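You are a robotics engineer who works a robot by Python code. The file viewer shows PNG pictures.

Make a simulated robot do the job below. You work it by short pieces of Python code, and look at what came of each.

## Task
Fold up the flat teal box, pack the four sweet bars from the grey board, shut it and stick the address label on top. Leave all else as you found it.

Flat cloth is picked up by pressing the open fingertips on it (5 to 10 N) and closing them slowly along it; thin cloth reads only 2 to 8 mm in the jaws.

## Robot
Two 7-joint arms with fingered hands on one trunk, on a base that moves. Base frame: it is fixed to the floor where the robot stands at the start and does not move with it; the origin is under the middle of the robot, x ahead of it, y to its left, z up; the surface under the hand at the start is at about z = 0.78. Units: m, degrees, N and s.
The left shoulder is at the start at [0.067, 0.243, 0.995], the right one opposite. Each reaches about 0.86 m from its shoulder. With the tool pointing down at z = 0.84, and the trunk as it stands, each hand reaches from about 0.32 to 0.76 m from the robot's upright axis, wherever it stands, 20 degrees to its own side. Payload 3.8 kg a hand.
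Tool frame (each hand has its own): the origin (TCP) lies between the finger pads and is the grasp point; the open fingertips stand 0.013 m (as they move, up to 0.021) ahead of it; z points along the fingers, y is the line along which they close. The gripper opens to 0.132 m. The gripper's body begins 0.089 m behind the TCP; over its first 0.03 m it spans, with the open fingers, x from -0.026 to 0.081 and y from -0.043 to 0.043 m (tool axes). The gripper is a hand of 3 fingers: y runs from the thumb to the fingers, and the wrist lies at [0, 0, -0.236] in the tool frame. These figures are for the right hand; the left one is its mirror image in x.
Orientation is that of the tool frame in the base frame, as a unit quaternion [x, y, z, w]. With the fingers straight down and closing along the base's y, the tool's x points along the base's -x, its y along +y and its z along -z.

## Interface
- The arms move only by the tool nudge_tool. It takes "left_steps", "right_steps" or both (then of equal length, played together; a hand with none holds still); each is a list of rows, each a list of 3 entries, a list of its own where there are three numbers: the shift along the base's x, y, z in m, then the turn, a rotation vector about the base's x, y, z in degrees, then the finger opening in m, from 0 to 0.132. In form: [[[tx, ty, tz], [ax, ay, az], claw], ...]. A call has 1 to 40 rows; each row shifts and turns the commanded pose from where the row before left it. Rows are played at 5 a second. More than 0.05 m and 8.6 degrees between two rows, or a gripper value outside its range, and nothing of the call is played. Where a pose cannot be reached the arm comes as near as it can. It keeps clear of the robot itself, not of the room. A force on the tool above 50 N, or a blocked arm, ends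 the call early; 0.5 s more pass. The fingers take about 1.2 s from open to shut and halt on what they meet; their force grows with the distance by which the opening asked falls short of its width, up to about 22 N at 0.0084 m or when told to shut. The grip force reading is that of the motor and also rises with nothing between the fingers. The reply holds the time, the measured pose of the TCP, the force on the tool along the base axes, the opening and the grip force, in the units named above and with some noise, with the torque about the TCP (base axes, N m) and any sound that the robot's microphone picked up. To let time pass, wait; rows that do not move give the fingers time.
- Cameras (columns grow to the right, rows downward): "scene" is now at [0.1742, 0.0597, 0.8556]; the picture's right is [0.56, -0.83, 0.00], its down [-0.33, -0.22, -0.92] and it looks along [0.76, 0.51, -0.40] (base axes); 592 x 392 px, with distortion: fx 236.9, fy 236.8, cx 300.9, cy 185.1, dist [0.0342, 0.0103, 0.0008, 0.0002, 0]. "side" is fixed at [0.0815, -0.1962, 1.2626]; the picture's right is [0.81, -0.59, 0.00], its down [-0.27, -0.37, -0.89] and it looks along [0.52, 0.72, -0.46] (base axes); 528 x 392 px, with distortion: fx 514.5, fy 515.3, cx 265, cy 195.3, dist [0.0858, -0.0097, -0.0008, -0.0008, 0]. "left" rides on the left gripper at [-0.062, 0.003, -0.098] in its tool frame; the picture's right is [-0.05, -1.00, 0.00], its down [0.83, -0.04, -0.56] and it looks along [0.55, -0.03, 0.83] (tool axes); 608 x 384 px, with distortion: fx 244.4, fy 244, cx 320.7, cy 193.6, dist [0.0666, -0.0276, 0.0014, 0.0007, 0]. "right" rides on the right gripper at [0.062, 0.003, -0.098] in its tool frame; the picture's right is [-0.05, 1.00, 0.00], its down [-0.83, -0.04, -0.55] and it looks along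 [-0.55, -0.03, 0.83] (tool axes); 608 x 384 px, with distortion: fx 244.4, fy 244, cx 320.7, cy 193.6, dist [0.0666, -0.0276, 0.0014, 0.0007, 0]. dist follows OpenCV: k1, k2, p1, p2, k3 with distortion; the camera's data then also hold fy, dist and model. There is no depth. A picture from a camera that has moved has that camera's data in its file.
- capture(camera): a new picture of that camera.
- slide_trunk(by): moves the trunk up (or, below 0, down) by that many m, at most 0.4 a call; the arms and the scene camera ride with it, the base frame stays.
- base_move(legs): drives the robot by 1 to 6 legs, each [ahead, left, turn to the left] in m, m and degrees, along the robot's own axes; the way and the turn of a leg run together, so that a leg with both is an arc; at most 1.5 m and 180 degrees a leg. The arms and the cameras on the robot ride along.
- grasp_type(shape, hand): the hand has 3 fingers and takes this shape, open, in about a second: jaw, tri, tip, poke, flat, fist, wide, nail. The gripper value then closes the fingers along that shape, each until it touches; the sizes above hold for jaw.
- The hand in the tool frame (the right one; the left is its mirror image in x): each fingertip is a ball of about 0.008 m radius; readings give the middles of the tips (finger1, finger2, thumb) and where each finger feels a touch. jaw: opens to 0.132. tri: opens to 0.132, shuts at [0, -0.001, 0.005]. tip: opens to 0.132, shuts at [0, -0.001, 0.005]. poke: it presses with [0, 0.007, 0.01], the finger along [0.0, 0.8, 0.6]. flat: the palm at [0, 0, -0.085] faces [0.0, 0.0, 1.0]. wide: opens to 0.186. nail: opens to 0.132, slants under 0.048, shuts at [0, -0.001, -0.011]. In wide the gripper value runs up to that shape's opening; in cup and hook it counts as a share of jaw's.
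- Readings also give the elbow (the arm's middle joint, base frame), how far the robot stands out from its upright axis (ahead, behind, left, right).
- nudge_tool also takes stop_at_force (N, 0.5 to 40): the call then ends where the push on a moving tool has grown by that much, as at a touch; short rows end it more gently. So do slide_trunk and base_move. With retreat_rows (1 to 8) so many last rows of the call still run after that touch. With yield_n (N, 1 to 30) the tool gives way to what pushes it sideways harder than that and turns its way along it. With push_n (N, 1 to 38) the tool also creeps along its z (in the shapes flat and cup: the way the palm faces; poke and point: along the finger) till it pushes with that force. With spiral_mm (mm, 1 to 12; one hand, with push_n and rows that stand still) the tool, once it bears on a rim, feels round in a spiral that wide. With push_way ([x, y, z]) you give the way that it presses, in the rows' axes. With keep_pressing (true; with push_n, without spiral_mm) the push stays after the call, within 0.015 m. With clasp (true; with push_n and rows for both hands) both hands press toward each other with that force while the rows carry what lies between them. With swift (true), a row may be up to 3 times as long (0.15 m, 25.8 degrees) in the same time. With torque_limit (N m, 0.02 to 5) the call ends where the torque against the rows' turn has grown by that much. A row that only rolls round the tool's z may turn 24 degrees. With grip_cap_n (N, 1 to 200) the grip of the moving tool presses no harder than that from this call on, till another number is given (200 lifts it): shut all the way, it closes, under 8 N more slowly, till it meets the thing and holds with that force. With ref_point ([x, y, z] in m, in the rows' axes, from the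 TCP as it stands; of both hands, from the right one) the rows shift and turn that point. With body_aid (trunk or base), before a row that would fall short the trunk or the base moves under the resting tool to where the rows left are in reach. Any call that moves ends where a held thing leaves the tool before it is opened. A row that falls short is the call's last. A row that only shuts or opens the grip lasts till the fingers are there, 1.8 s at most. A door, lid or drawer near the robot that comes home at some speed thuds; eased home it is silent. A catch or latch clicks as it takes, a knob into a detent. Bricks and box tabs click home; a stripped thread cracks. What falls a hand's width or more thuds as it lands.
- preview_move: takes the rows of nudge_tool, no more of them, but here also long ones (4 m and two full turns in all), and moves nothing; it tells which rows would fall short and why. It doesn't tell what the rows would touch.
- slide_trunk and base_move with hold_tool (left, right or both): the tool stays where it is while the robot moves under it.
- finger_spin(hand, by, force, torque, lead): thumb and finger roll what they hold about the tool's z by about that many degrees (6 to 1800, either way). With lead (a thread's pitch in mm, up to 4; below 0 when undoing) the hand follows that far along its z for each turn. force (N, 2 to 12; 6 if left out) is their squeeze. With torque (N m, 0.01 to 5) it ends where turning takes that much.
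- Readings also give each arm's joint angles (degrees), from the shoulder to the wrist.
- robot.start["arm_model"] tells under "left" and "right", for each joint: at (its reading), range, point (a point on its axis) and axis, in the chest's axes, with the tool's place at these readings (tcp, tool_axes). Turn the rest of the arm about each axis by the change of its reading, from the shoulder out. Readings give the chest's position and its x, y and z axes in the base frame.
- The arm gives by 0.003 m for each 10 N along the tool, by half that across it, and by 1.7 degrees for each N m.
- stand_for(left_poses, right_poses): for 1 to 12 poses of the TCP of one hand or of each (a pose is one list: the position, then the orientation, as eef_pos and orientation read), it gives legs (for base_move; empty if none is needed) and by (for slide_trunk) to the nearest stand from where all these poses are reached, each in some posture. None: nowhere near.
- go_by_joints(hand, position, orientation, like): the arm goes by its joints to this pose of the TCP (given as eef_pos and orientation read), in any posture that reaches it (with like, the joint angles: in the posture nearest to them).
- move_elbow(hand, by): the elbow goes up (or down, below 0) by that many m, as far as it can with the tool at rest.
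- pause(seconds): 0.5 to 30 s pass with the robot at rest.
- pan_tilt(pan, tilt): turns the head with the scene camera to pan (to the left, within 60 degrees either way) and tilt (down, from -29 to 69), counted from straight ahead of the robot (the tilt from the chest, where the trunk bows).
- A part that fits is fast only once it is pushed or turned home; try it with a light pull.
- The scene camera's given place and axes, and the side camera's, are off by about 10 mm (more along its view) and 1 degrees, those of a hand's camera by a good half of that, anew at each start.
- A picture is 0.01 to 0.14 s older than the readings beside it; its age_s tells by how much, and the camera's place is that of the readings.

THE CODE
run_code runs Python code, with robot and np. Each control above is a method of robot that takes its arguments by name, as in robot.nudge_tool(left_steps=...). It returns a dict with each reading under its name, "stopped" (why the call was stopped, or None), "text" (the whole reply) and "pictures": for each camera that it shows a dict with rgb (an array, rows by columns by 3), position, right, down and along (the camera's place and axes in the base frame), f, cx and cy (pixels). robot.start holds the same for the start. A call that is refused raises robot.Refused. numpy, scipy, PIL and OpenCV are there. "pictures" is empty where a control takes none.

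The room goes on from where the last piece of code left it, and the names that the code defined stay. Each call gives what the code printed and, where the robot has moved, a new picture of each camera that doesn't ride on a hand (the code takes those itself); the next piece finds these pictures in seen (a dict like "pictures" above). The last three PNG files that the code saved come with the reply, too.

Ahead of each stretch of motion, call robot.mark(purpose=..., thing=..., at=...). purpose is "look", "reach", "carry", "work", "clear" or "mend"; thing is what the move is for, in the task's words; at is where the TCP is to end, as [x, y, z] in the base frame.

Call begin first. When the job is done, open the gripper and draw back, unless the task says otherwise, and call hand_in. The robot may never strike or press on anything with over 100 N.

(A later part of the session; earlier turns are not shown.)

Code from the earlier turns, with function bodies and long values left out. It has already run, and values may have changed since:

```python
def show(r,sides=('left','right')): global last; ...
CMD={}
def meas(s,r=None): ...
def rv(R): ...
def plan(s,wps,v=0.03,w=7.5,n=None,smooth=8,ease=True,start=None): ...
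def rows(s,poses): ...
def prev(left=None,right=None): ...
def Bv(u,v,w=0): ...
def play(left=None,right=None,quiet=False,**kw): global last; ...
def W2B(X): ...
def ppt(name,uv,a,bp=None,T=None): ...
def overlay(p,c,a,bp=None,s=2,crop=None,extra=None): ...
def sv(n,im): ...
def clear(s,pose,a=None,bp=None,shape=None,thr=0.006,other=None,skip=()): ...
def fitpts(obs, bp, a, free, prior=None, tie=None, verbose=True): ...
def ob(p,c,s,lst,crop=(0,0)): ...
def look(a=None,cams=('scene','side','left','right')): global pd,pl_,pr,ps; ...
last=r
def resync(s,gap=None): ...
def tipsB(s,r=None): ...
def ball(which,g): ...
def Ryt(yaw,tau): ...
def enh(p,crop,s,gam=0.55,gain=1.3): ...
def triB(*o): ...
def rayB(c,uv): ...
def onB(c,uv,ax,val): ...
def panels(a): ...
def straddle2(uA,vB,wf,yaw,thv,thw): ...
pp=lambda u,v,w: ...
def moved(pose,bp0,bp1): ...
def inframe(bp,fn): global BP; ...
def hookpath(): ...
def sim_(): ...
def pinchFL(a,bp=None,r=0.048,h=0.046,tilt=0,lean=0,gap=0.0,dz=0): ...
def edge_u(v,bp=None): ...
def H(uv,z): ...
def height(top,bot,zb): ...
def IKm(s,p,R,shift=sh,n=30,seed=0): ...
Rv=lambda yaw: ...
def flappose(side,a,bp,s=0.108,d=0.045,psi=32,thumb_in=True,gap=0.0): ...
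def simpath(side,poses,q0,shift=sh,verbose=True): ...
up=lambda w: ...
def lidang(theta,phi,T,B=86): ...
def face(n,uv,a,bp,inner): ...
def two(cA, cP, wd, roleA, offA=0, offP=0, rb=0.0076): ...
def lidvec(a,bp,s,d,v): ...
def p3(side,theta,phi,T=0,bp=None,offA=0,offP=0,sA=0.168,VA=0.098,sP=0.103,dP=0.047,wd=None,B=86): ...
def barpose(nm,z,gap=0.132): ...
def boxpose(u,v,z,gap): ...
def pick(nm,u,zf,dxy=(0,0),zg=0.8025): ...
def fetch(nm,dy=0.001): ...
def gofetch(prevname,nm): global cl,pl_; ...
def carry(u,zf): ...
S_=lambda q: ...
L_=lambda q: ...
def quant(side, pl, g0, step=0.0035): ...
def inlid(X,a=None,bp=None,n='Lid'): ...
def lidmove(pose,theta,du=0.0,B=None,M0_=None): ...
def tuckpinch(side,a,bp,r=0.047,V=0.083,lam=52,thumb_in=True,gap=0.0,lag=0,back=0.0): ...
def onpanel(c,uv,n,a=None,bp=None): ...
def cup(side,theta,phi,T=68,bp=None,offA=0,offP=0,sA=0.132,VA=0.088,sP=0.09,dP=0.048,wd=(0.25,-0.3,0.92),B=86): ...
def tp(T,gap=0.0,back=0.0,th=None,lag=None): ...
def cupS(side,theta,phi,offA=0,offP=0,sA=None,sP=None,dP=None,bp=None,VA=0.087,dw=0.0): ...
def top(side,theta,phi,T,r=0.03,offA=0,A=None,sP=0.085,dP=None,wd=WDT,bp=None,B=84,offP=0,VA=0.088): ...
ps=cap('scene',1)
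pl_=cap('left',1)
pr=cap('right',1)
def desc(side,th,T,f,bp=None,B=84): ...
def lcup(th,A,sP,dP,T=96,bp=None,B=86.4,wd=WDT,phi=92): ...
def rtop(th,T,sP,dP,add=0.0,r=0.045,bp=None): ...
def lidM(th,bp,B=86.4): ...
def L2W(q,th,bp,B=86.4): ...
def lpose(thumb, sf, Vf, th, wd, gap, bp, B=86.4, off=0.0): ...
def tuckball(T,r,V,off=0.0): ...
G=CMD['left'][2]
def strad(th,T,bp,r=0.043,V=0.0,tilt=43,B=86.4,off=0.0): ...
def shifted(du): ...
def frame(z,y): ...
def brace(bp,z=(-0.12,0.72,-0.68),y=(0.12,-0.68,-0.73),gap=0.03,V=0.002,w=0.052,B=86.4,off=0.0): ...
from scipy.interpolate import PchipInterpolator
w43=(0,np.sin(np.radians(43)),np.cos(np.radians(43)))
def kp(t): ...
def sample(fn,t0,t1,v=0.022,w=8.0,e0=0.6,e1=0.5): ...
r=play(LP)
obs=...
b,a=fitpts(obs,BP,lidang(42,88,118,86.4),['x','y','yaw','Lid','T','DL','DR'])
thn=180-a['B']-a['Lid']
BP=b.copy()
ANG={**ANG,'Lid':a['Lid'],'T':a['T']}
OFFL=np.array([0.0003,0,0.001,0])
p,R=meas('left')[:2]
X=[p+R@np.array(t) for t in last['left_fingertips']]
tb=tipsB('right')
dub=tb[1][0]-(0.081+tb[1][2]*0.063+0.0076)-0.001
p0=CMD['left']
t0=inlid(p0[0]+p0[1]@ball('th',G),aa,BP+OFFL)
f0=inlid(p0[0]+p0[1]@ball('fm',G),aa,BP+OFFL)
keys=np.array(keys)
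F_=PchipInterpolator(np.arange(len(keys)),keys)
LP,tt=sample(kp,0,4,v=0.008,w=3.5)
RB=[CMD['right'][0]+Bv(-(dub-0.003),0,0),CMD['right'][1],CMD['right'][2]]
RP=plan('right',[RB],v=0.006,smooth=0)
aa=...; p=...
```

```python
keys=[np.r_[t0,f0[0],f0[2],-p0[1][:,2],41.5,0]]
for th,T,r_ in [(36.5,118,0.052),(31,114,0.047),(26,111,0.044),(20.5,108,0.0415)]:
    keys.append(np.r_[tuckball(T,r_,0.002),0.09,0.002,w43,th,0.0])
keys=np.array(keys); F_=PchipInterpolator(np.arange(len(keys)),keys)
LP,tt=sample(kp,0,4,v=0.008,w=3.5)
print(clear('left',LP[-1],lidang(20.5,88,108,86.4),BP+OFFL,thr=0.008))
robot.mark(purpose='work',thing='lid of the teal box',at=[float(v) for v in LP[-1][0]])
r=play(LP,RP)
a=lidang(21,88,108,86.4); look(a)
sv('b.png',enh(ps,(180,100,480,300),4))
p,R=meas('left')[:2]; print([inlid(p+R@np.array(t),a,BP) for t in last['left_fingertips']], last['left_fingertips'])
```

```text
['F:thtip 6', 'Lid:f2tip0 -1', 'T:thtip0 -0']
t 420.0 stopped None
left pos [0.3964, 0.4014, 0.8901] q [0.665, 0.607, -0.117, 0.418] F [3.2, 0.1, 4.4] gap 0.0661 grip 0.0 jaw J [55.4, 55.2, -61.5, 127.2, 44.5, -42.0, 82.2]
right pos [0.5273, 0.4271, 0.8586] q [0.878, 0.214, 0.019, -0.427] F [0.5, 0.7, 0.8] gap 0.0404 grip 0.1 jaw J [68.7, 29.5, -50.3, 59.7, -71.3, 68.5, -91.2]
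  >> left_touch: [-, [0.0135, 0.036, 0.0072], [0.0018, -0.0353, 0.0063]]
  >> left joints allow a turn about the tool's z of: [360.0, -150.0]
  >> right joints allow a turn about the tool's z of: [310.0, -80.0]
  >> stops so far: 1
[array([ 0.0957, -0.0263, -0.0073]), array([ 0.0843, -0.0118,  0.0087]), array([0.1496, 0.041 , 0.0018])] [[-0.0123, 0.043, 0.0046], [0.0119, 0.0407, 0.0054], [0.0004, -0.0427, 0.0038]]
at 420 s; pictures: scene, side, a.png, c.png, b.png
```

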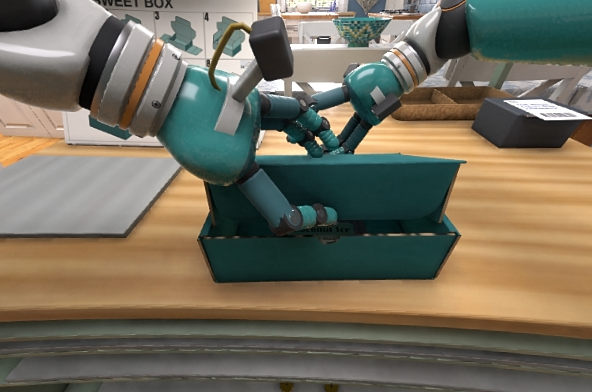

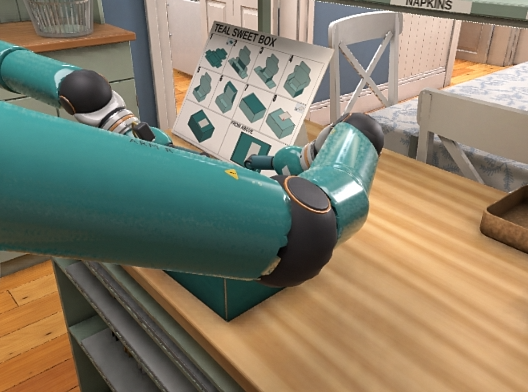

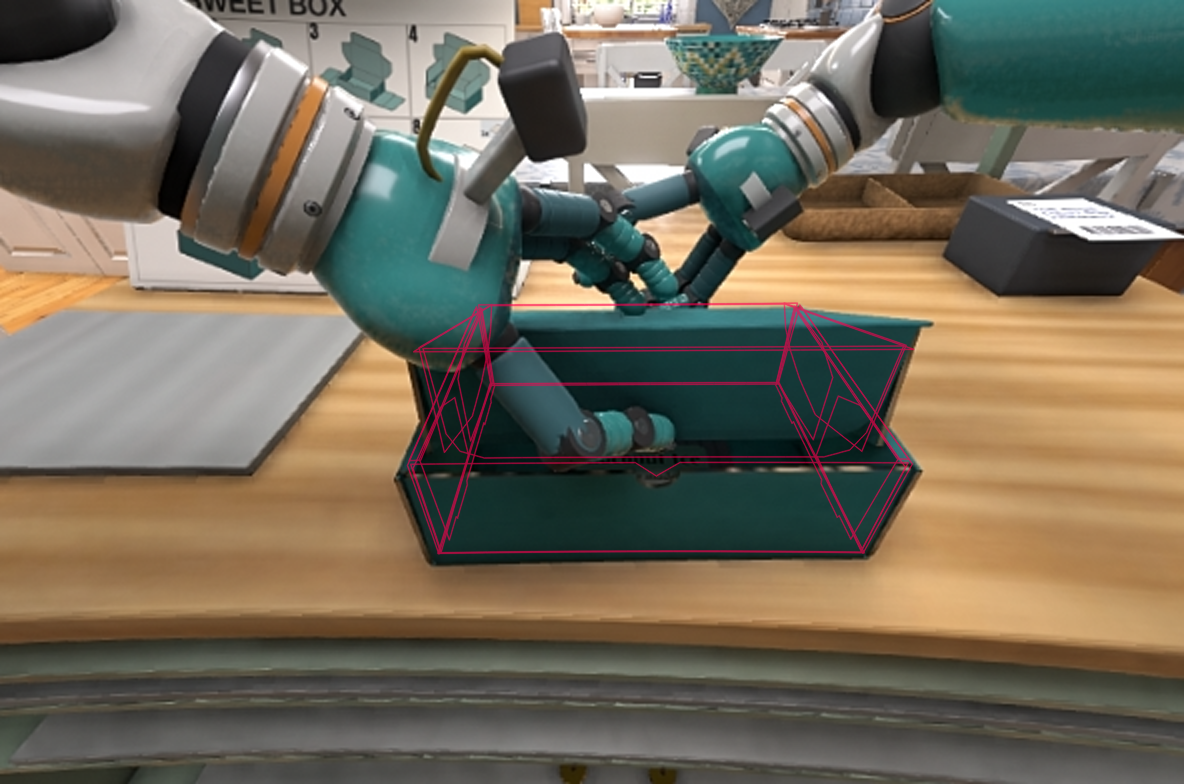

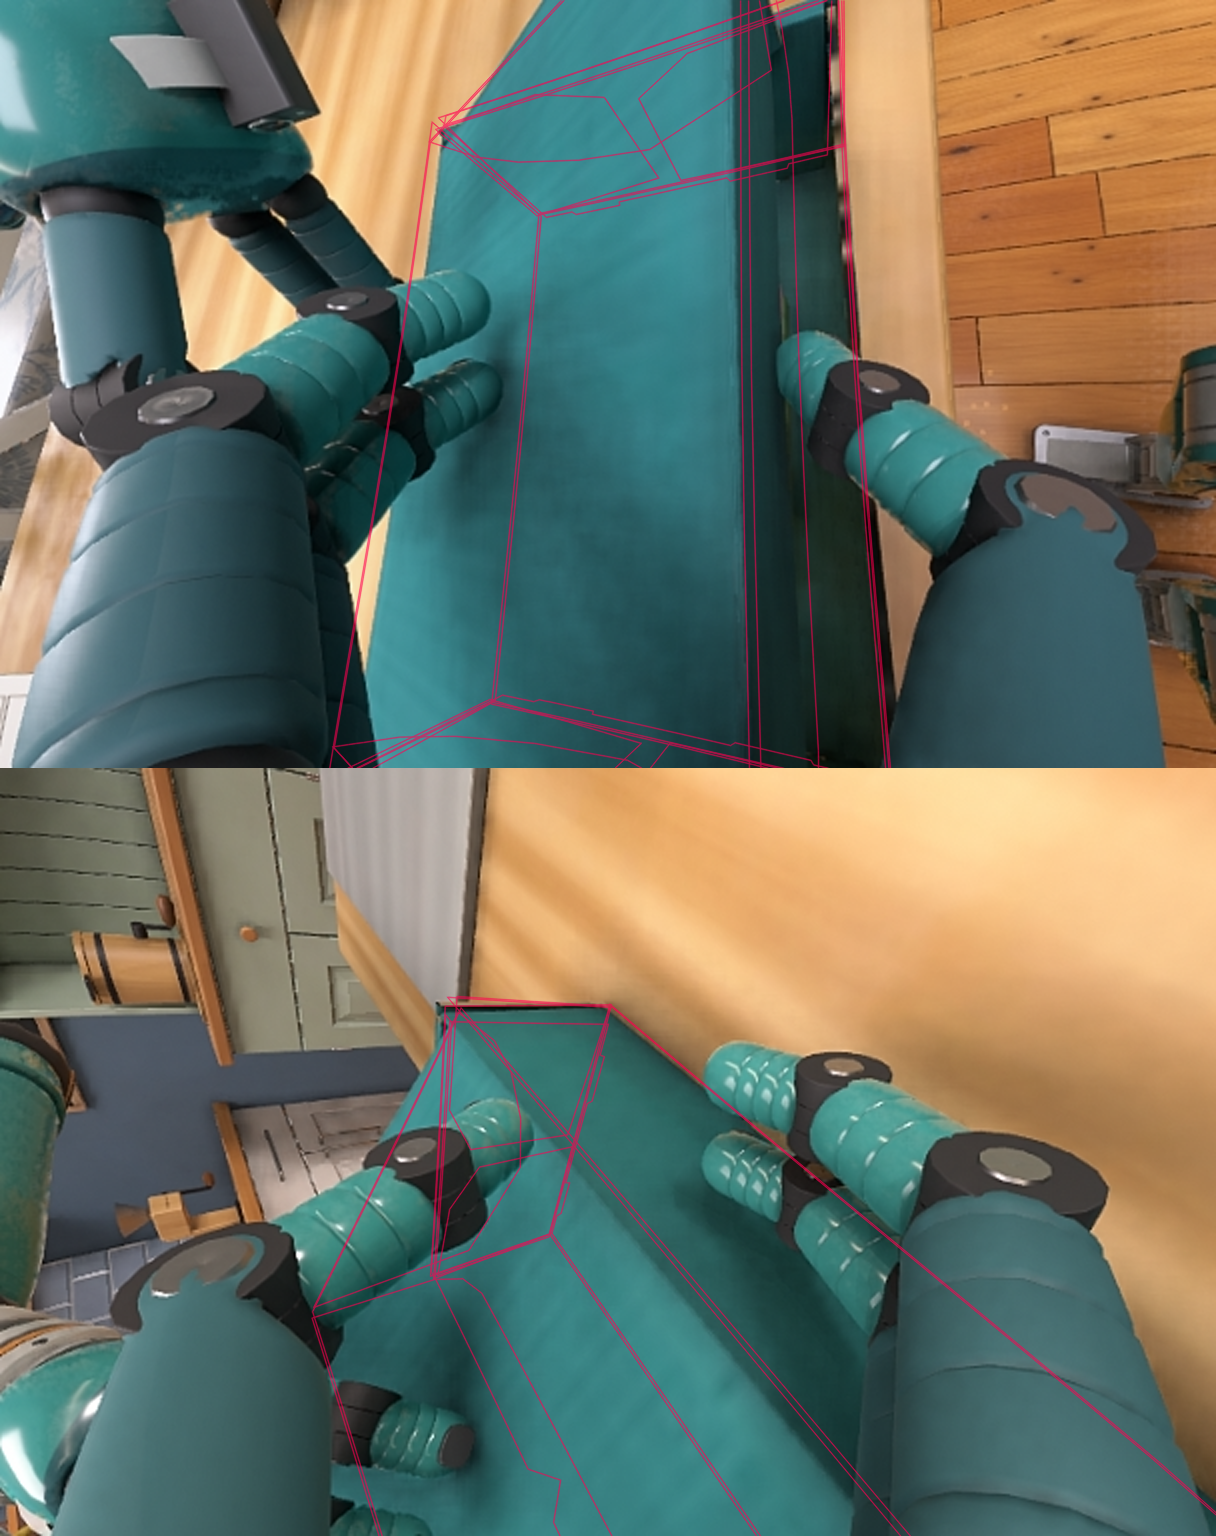

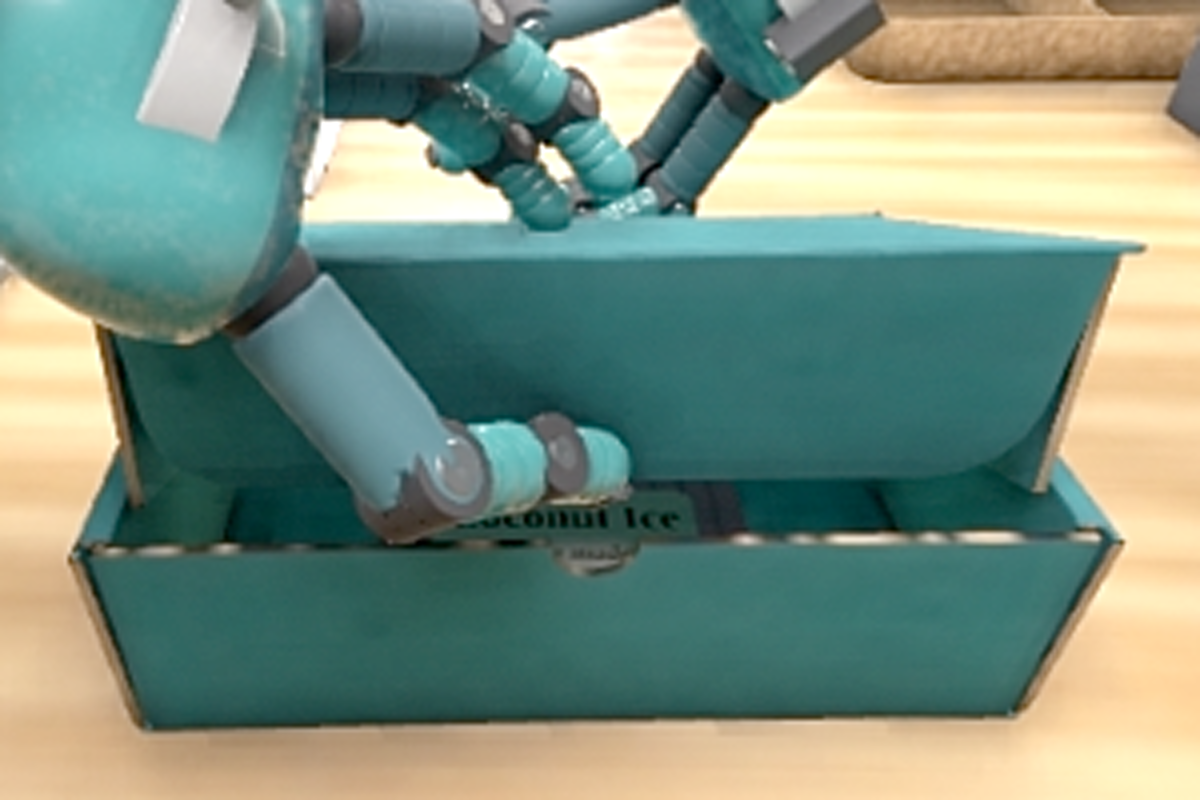

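```python
obs=ob(ps,'scene',4,[('F',(-0.1527,0.121),(82,551)),('F',(-0.1527,-0.121),(1104,538)),('F',(-0.079,0.121),(147,725)),('F',(-0.079,-0.121),(1014,712)),
  ('Lid',(0.3071,-0.112),(1128,251)),('T',(0.375,0.09),(222,485)),('T',(0.375,-0.09),(950,477)),('DL',(0.2782,0.1762),(140,503)),('DR',(0.2782,-0.1762),(1036,490)),('Lid',(0.1535,-0.112),(860,218))],crop=(180,100))
b,a=fitpts(obs,BP,lidang(26,88,120,86.4),['x','y','yaw','B','Lid','T','DL','DR']); thn=180-a['B']-a['Lid']; print(thn)
p,R=meas('left')[:2]; X=[p+R@np.array(t) for t in last['left_fingertips']]
print([inlid(x,a,b) for x in X]); print('thumb in tuck frame',inlid(X[2],a,b,'T')-np.array([0.1536,0,0]))
print('tuck tip',W2B(ppt('T',(0.375,0),a,b))-W2B(b[:3]),'thumb',W2B(X[2])-W2B(b[:3]))
print((p-CMD['left'][0]).round(4),np.degrees(rv(R@CMD['left'][1].T)).round(1),last['left_ft_torque'])
sv('a.png',overlay(ps,'scene',a,b,s=2)); sv('c.png',np.vstack([overlay(pl_,'left',a,b,s=2),overlay(pr,'right',a,b,s=2)]))
```

```text
bp [0.4242 0.4017 0.782  0.1047] yaw 6.00 {'F': 90.5, 'B': 90.1, 'Lid': 63.1, 'T': 115.0, 'FR': 88.0, 'FL': 89.0, 'BR': 88.0, 'BL': 89.0, 'DR': 87.5, 'DL': 88.5, 'SR': 90.0, 'SL': 90.0, 'PR': 88.0, 'PL': 88.0, 'IR': 92.0, 'IL': 92.0}
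 resid [0.9 1.  0.9 3.  1.8 2.2 2.6 0.5 0.2 2.8]
26.865518864720478
[array([ 0.0885, -0.0209, -0.0095]), array([ 0.0756, -0.0078,  0.0064]), array([0.1351, 0.0514, 0.0004])]
thumb in tuck frame [ 0.0553 -0.0064  0.0004]
tuck tip [-0.0593 -0.0006  0.075 ] thumb [-0.0653 -0.0003  0.0878]
[ 0.001  -0.0005  0.0025] [-0.2 -0.9 -0. ] [0.05, -0.21, -0.02]
at 420 s; pictures: a.png, c.png
```

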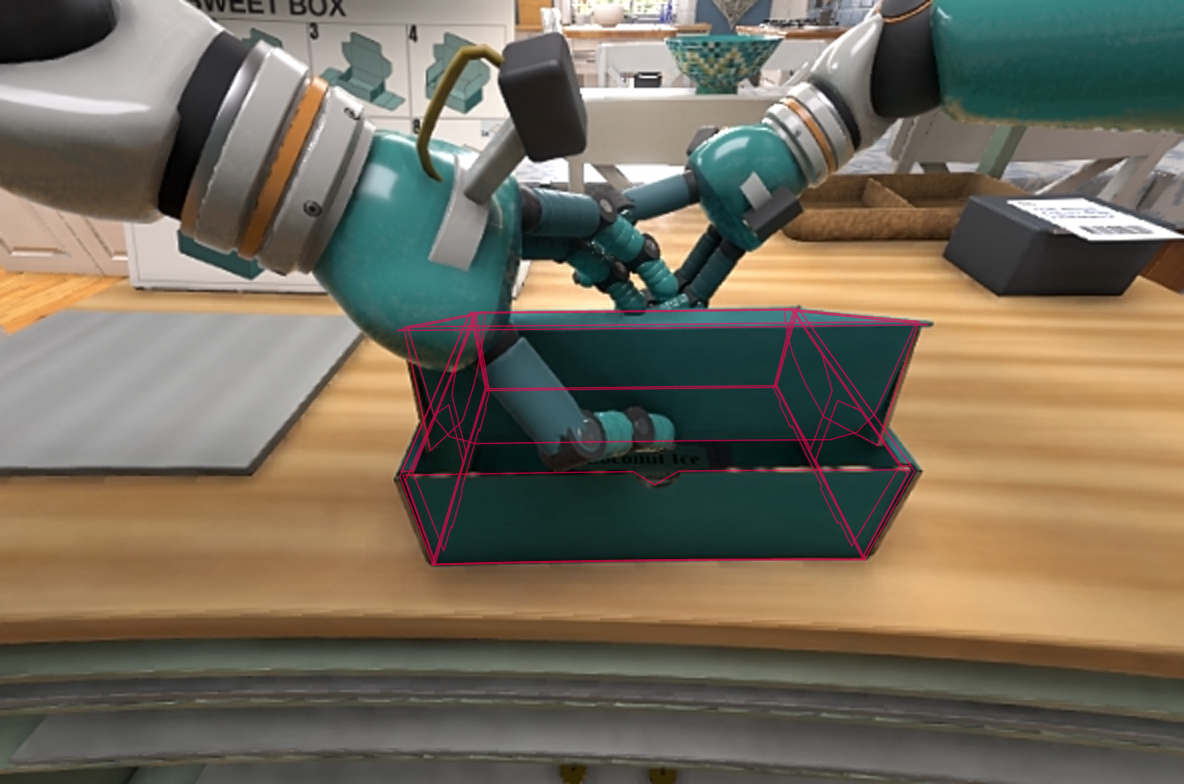

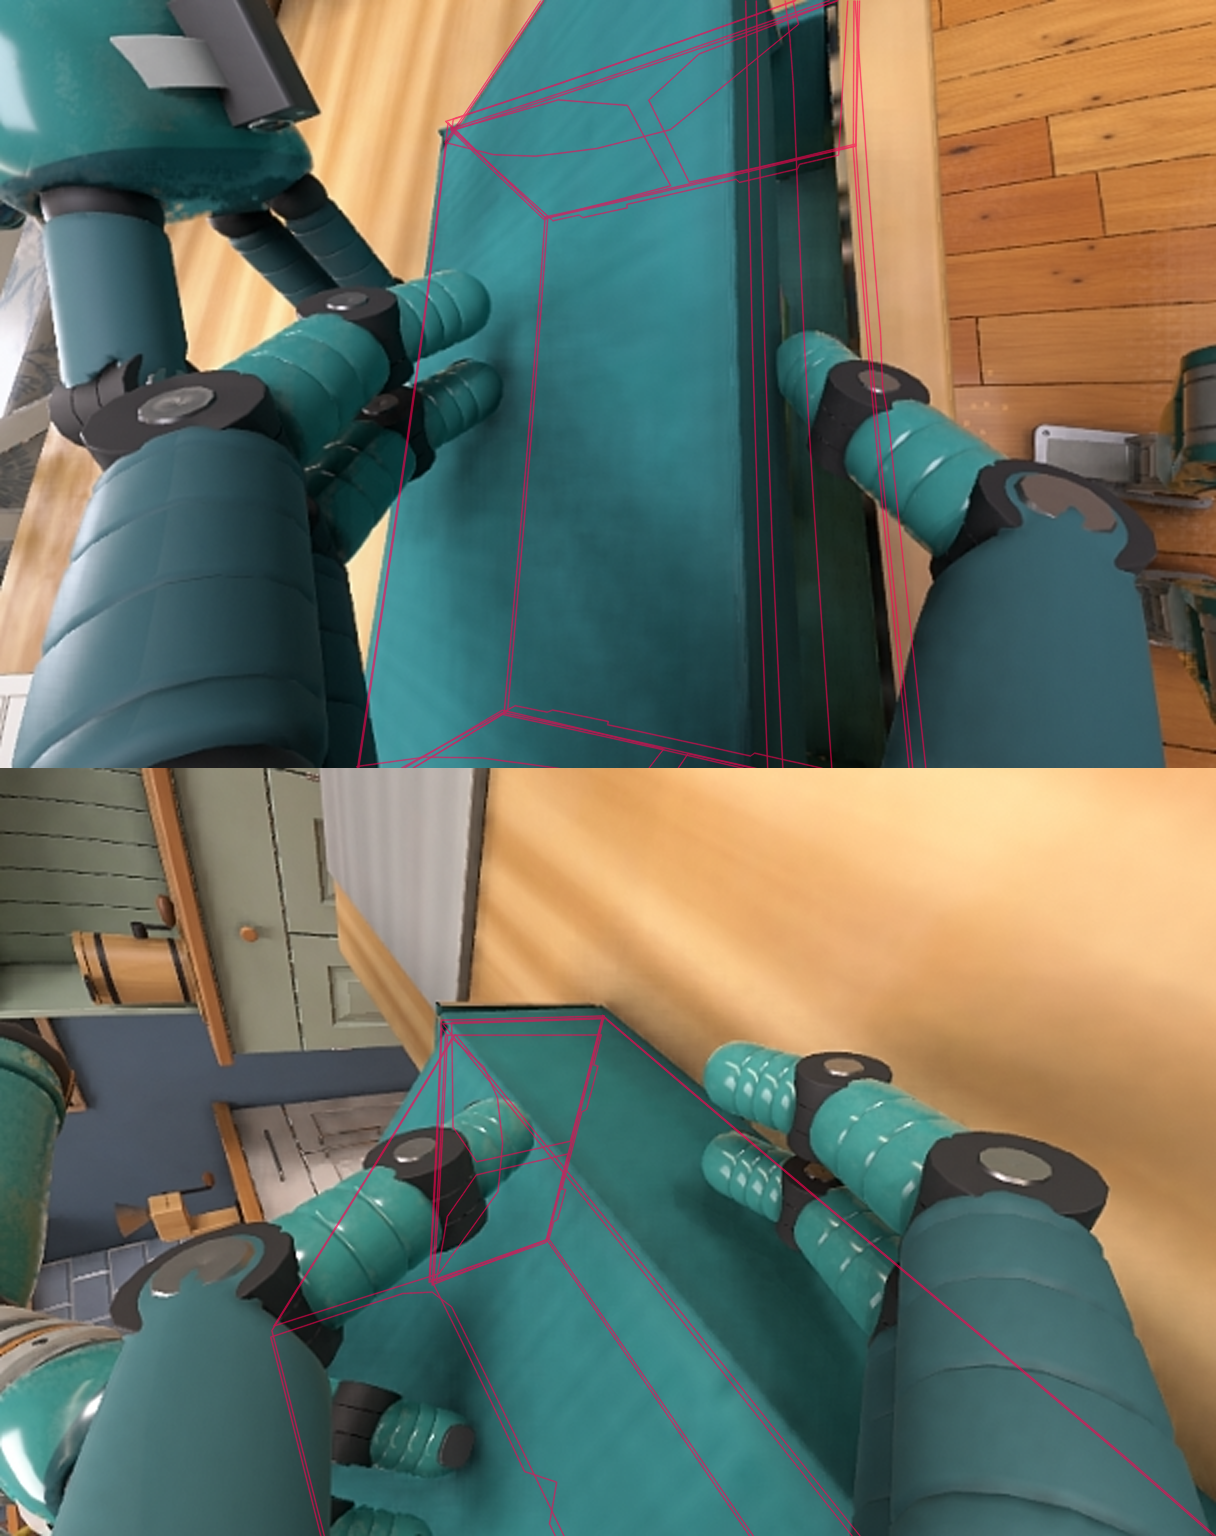

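```python
BP=b.copy(); ANG={**ANG,'B':a['B'],'Lid':a['Lid'],'T':a['T']}; BB=a['B']
def fpose(Xf,Xt,wd,gap):
    x=np.zeros(3)
    for it in range(8):
        y=Xf-x*0.0117-Xt; y/=np.linalg.norm(y); w=np.array(wd,float); z=-(w-(w@y)*y); z/=np.linalg.norm(z); x=np.cross(y,z)
    R=np.column_stack([x,y,z]); return [Xf-R@ball('f1',gap),R,gap]
p0=CMD['left']; F0=inlid(p0[0]+p0[1]@ball('f1',G),a,BP); T0=W2B(p0[0]+p0[1]@ball('th',G))-W2B(BP[:3]); print(F0,T0,thn, W2B(BP[:3]))
def bw(u,v,w): return BP[:3]+Bv(u,v,w)
keys=np.array([[thn,F0[0],F0[1],T0[0],T0[2]],[22.5,F0[0],F0[1]+0.001,-0.070,0.0875],[18.5,F0[0],F0[1]+0.001,-0.074,0.0885]]); F2=PchipInterpolator(range(3),keys)
def kq(t):
    k=F2(t); return fpose(L2W((k[1],k[2],F0[2]),k[0],BP,BB),bw(k[3],T0[1],k[4]),w43,G)
print(kq(0)[0]-p0[0],np.degrees(rv(kq(0)[1]@p0[1].T)))
LP=[kq(t) for t in (0.45,1.0,1.55,2.0)]
for p,th in zip(LP,(25,22.5,20,18.5)):
    print((W2B(p[0]+p[1]@ball('th',G))-W2B(BP[:3])).round(4),clear('left',p,lidang(th,88,110,BB),BP,thr=0.008,other=CMD['right']))
print(np.round([np.linalg.norm(r[0]) for r in rows('left',LP)],3),np.round([np.linalg.norm(r[1]) for r in rows('left',LP)],1))
```

```text
[ 0.0747 -0.0059  0.0074] [-0.0659  0.0006  0.0861] 26.865518864720478 [0. 0. 0.]
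[-0.0001  0.0002  0.0001] [ 0.0756  0.2426 -0.2199]
[-0.0686  0.0009  0.0868] ['Lid:f2tip0 -5', 'T:thtip0 -6']
[-0.071   0.0009  0.0875] ['Lid:f2tip0 -6', 'T:thtip0 -4']
[-0.0729  0.0009  0.0883] ['Lid:f2tip0 -5', 'T:thtip0 -3']
[-0.0742  0.0009  0.0888] ['Lid:f2tip0 -6', 'T:thtip0 -2']
[0.002 0.002 0.002 0.001] [2.7 2.8 2.4 1.9]
at 420 s; pictures: none, as the robot has not moved
```

```python
robot.mark(purpose='work',thing='lid of the teal box',at=[float(v) for v in LP[-1][0]])
r=play(LP)
a=lidang(20,88,110,BB); look(a)
sv('b.png',enh(ps,(180,100,480,300),4))
p,R=meas('left')[:2]; X=[p+R@np.array(t) for t in last['left_fingertips']]; print([inlid(x,a,BP) for x in X], W2B(X[2]).round(4), last['left_ft_torque'])
```

```text
t 421.4 stopped None
left pos [0.3923, 0.3994, 0.888] q [0.658, 0.639, -0.164, 0.364] F [3.4, -0.3, 7.8] gap 0.0652 grip 0.0 jaw J [60.0, 55.4, -62.9, 124.4, 58.1, -43.2, 80.3]
  >> left_touch: [-, [0.0158, 0.0425, 0.0145], [0.0011, -0.0345, 0.0039]]
  >> left joints allow a turn about the tool's z of: [360.0, -140.0]
  >> stops so far: 1
[array([ 0.0837, -0.023 , -0.0118]), array([ 0.075 , -0.0074,  0.0048]), array([ 0.1472,  0.0328, -0.0014])] [-0.071  -0.0014  0.0921] [0.09, -0.57, -0.03]
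at 421 s; pictures: scene, side, a.png, c.png, b.png
```

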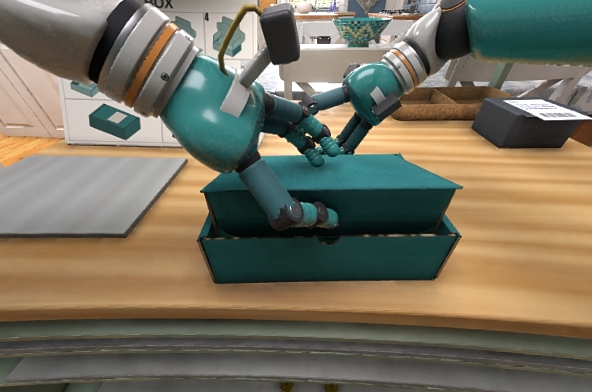

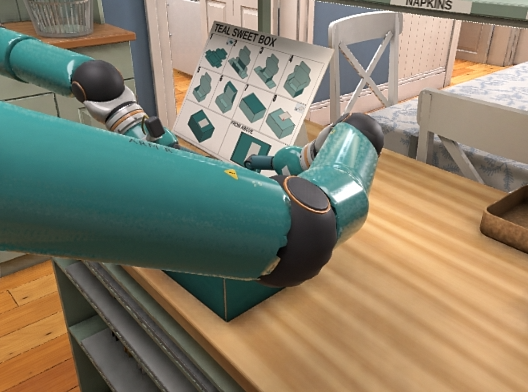

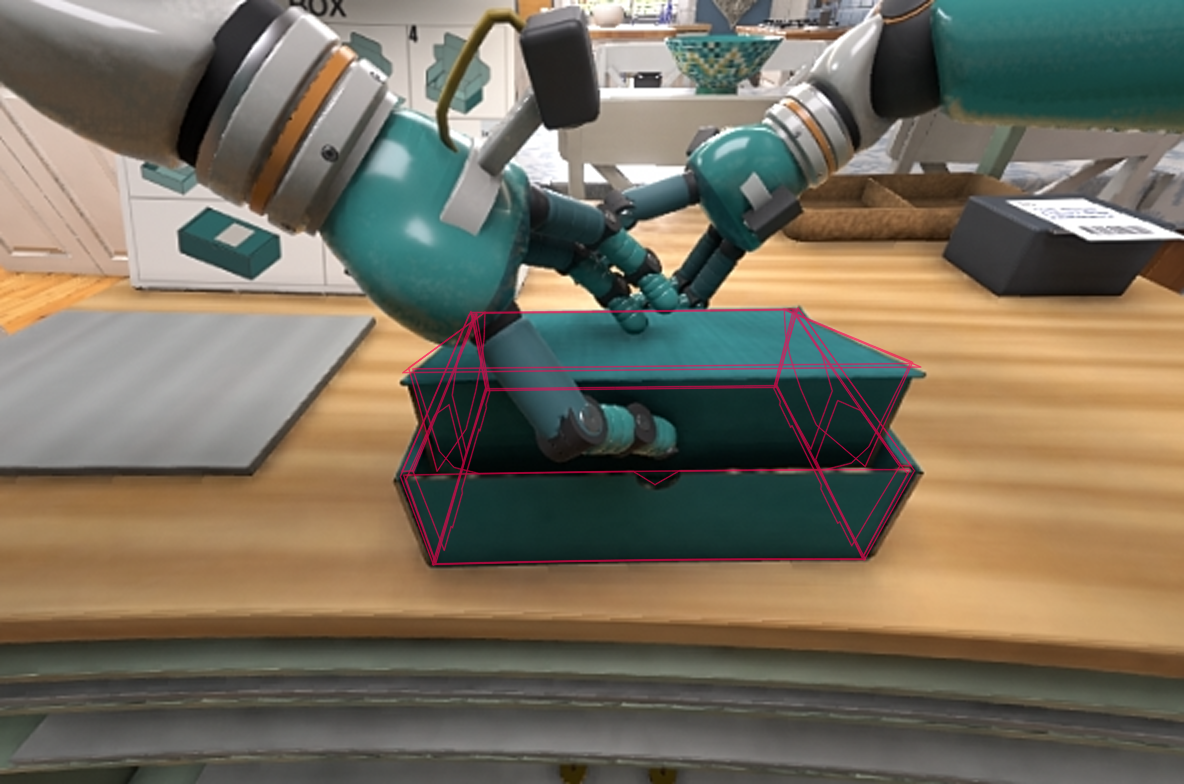

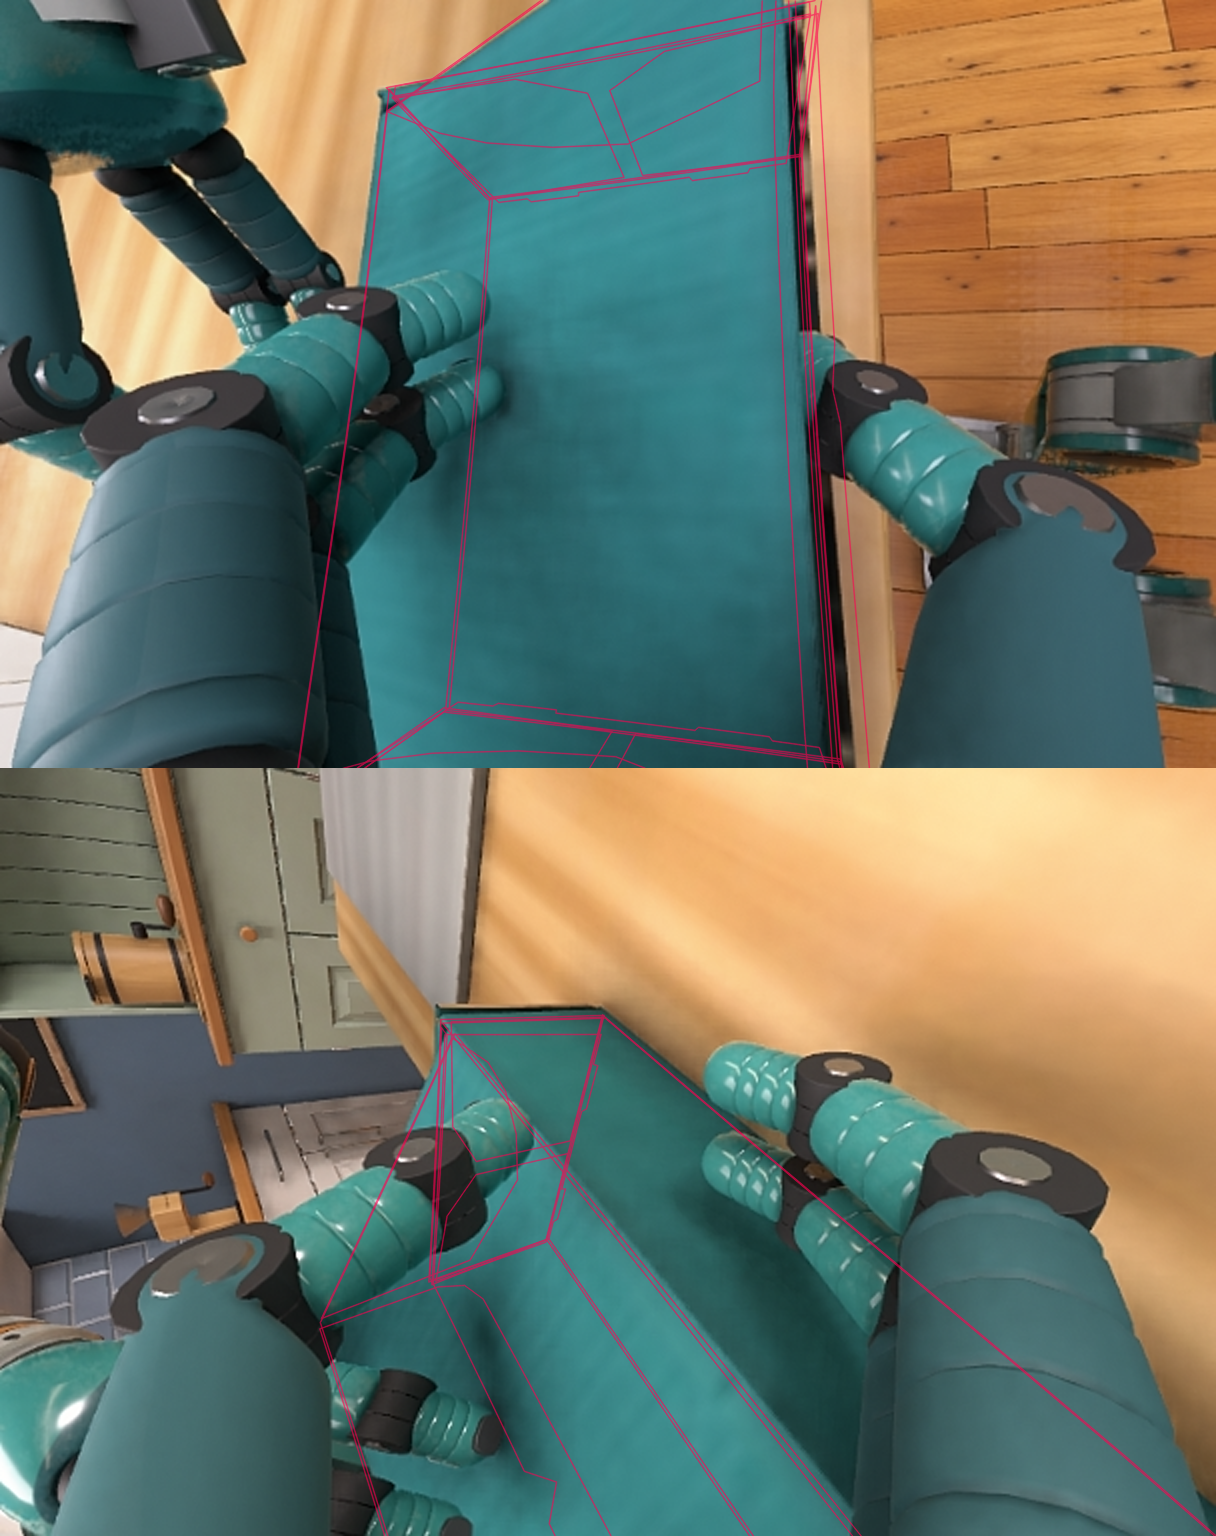

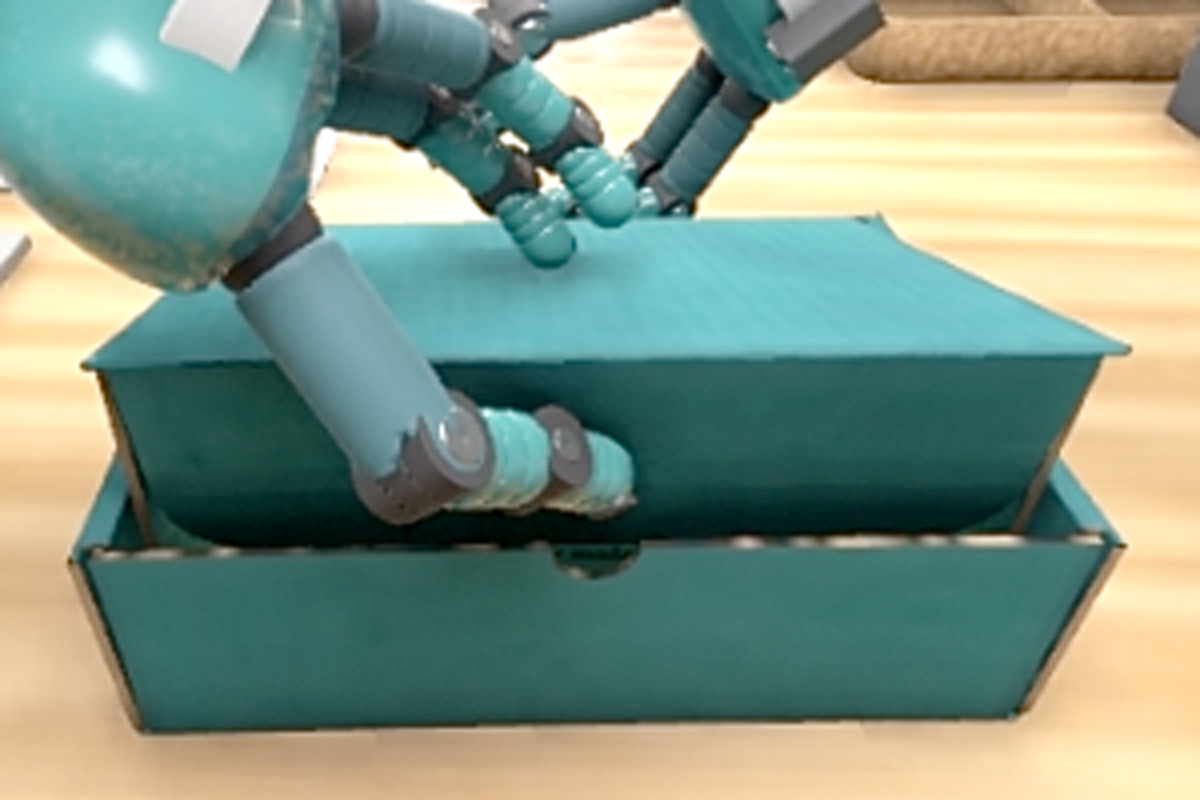

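```python
G2=G+0.004; Rl=CMD['left'][1]
def fp(th,s,d): return [L2W((s,d,F0[2]),th,BP,BB)-Rl@ball('f1',G2),Rl,G2]
print(inlid(CMD['left'][0]+Rl@ball('f1',G),lidang(18,88,110,BB),BP))
LP=[fp(17.5,0.083,-0.007),fp(16,0.095,-0.008),fp(13,0.106,-0.009),fp(9,0.114,-0.009),fp(5.5,0.118,-0.009)]
LE=[fp(th,0.119,-0.009) for th in (3.5,2,0.5,-1,-2.5,-3.5)]
for p,th in zip(LP+LE,(17.5,16,13,9,5.5,3.5,2,0.5,0,0,0)):
    print((W2B(p[0]+p[1]@ball('th',G2))).round(4),clear('left',p,lidang(th,88,92,BB),BP,thr=0.008,other=CMD['right']))
r=prev(LP+LE)
if r['text'].startswith('every row'):
    robot.mark(purpose='work',thing='lid of the teal box',at=[float(v) for v in LE[-2][0]])
    r=play(LP)
    if not r['stopped'] and np.linalg.norm(r['left_contact_force'])<12:
        r=play(LE,stop_at_force=10)
        if r['stopped']: resync('left',G2)
    a=lidang(0,88,90,BB); look(a)
    sv('b.png',enh(ps,(180,100,480,300),4))
    p,R=meas('left')[:2]; X=[p+R@np.array(t) for t in last['left_fingertips']]; print([inlid(x,a,BP) for x in X], W2B(X[2]).round(4), last['left_ft_torque'])
```

```text
[ 0.0747 -0.0056  0.0074]
[-0.0859  0.001   0.0911] ['Lid:f2tip0 -3', 'T:thtip0 -0']
[-0.0979  0.001   0.0934] ['Lid:f2tip0 -2']
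[-0.11    0.001   0.0921] ['Lid:f2tip0 -1']
[-0.1198  0.001   0.0862] ['Lid:f2tip0 -1']
[-0.1252  0.001   0.0797] ['Lid:f2tip0 -1']
[-0.1268  0.001   0.0757] ['Lid:f2tip0 -2']
[-0.1271  0.001   0.0726] ['Lid:f2tip0 -2']
[-0.1274  0.001   0.0695] ['Lid:f2tip0 -2']
[-0.1276  0.001   0.0664] ['Lid:f2tip0 -4']
[-0.1277  0.001   0.0632] ['Lid:f2tip0 -7']
[-0.1278  0.001   0.0612] ['Lid:f2tip0 -9']
PREVIEW: every row is in reach
left fingertips at the last pose, as now bent (base frame): [[0.378, 0.387, 0.872], [0.379, 0.404, 0.855], [0.299, 0.389, 0.844]]
t 422.9 stopped None
left pos [0.3405, 0.3963, 0.8767] q [0.657, 0.642, -0.169, 0.358] F [1.3, 0.5, 3.2] gap 0.0707 grip 0.1 jaw J [54.4, 54.4, -62.6, 132.2, 48.3, -47.6, 87.8]
  >> left_touch: [-, [0.0157, 0.0442, 0.0144], -]
  >> left joints allow a turn about the tool's z of: [360.0, -140.0]
  >> stops so far: 1
t 424.4 stopped None
left pos [0.3374, 0.3954, 0.861] q [0.657, 0.64, -0.167, 0.361] F [-1.0, 1.1, 8.8] gap 0.072 grip 0.1 jaw J [52.0, 53.5, -63.5, 131.2, 45.4, -46.4, 87.0]
  >> left_touch: [-, [0.0157, 0.0468, 0.0143], -]
  >> left joints allow a turn about the tool's z of: [360.0, -140.0]
  >> stops so far: 1
[array([ 0.1251, -0.0228, -0.0096]), array([ 0.119 , -0.0068,  0.0063]), array([0.2081, 0.0077, 0.0013])] [-0.1292  0.0013  0.0648] [0.06, -0.51, 0.05]
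at 424 s; pictures: scene, side, a.png, c.png, b.png
```

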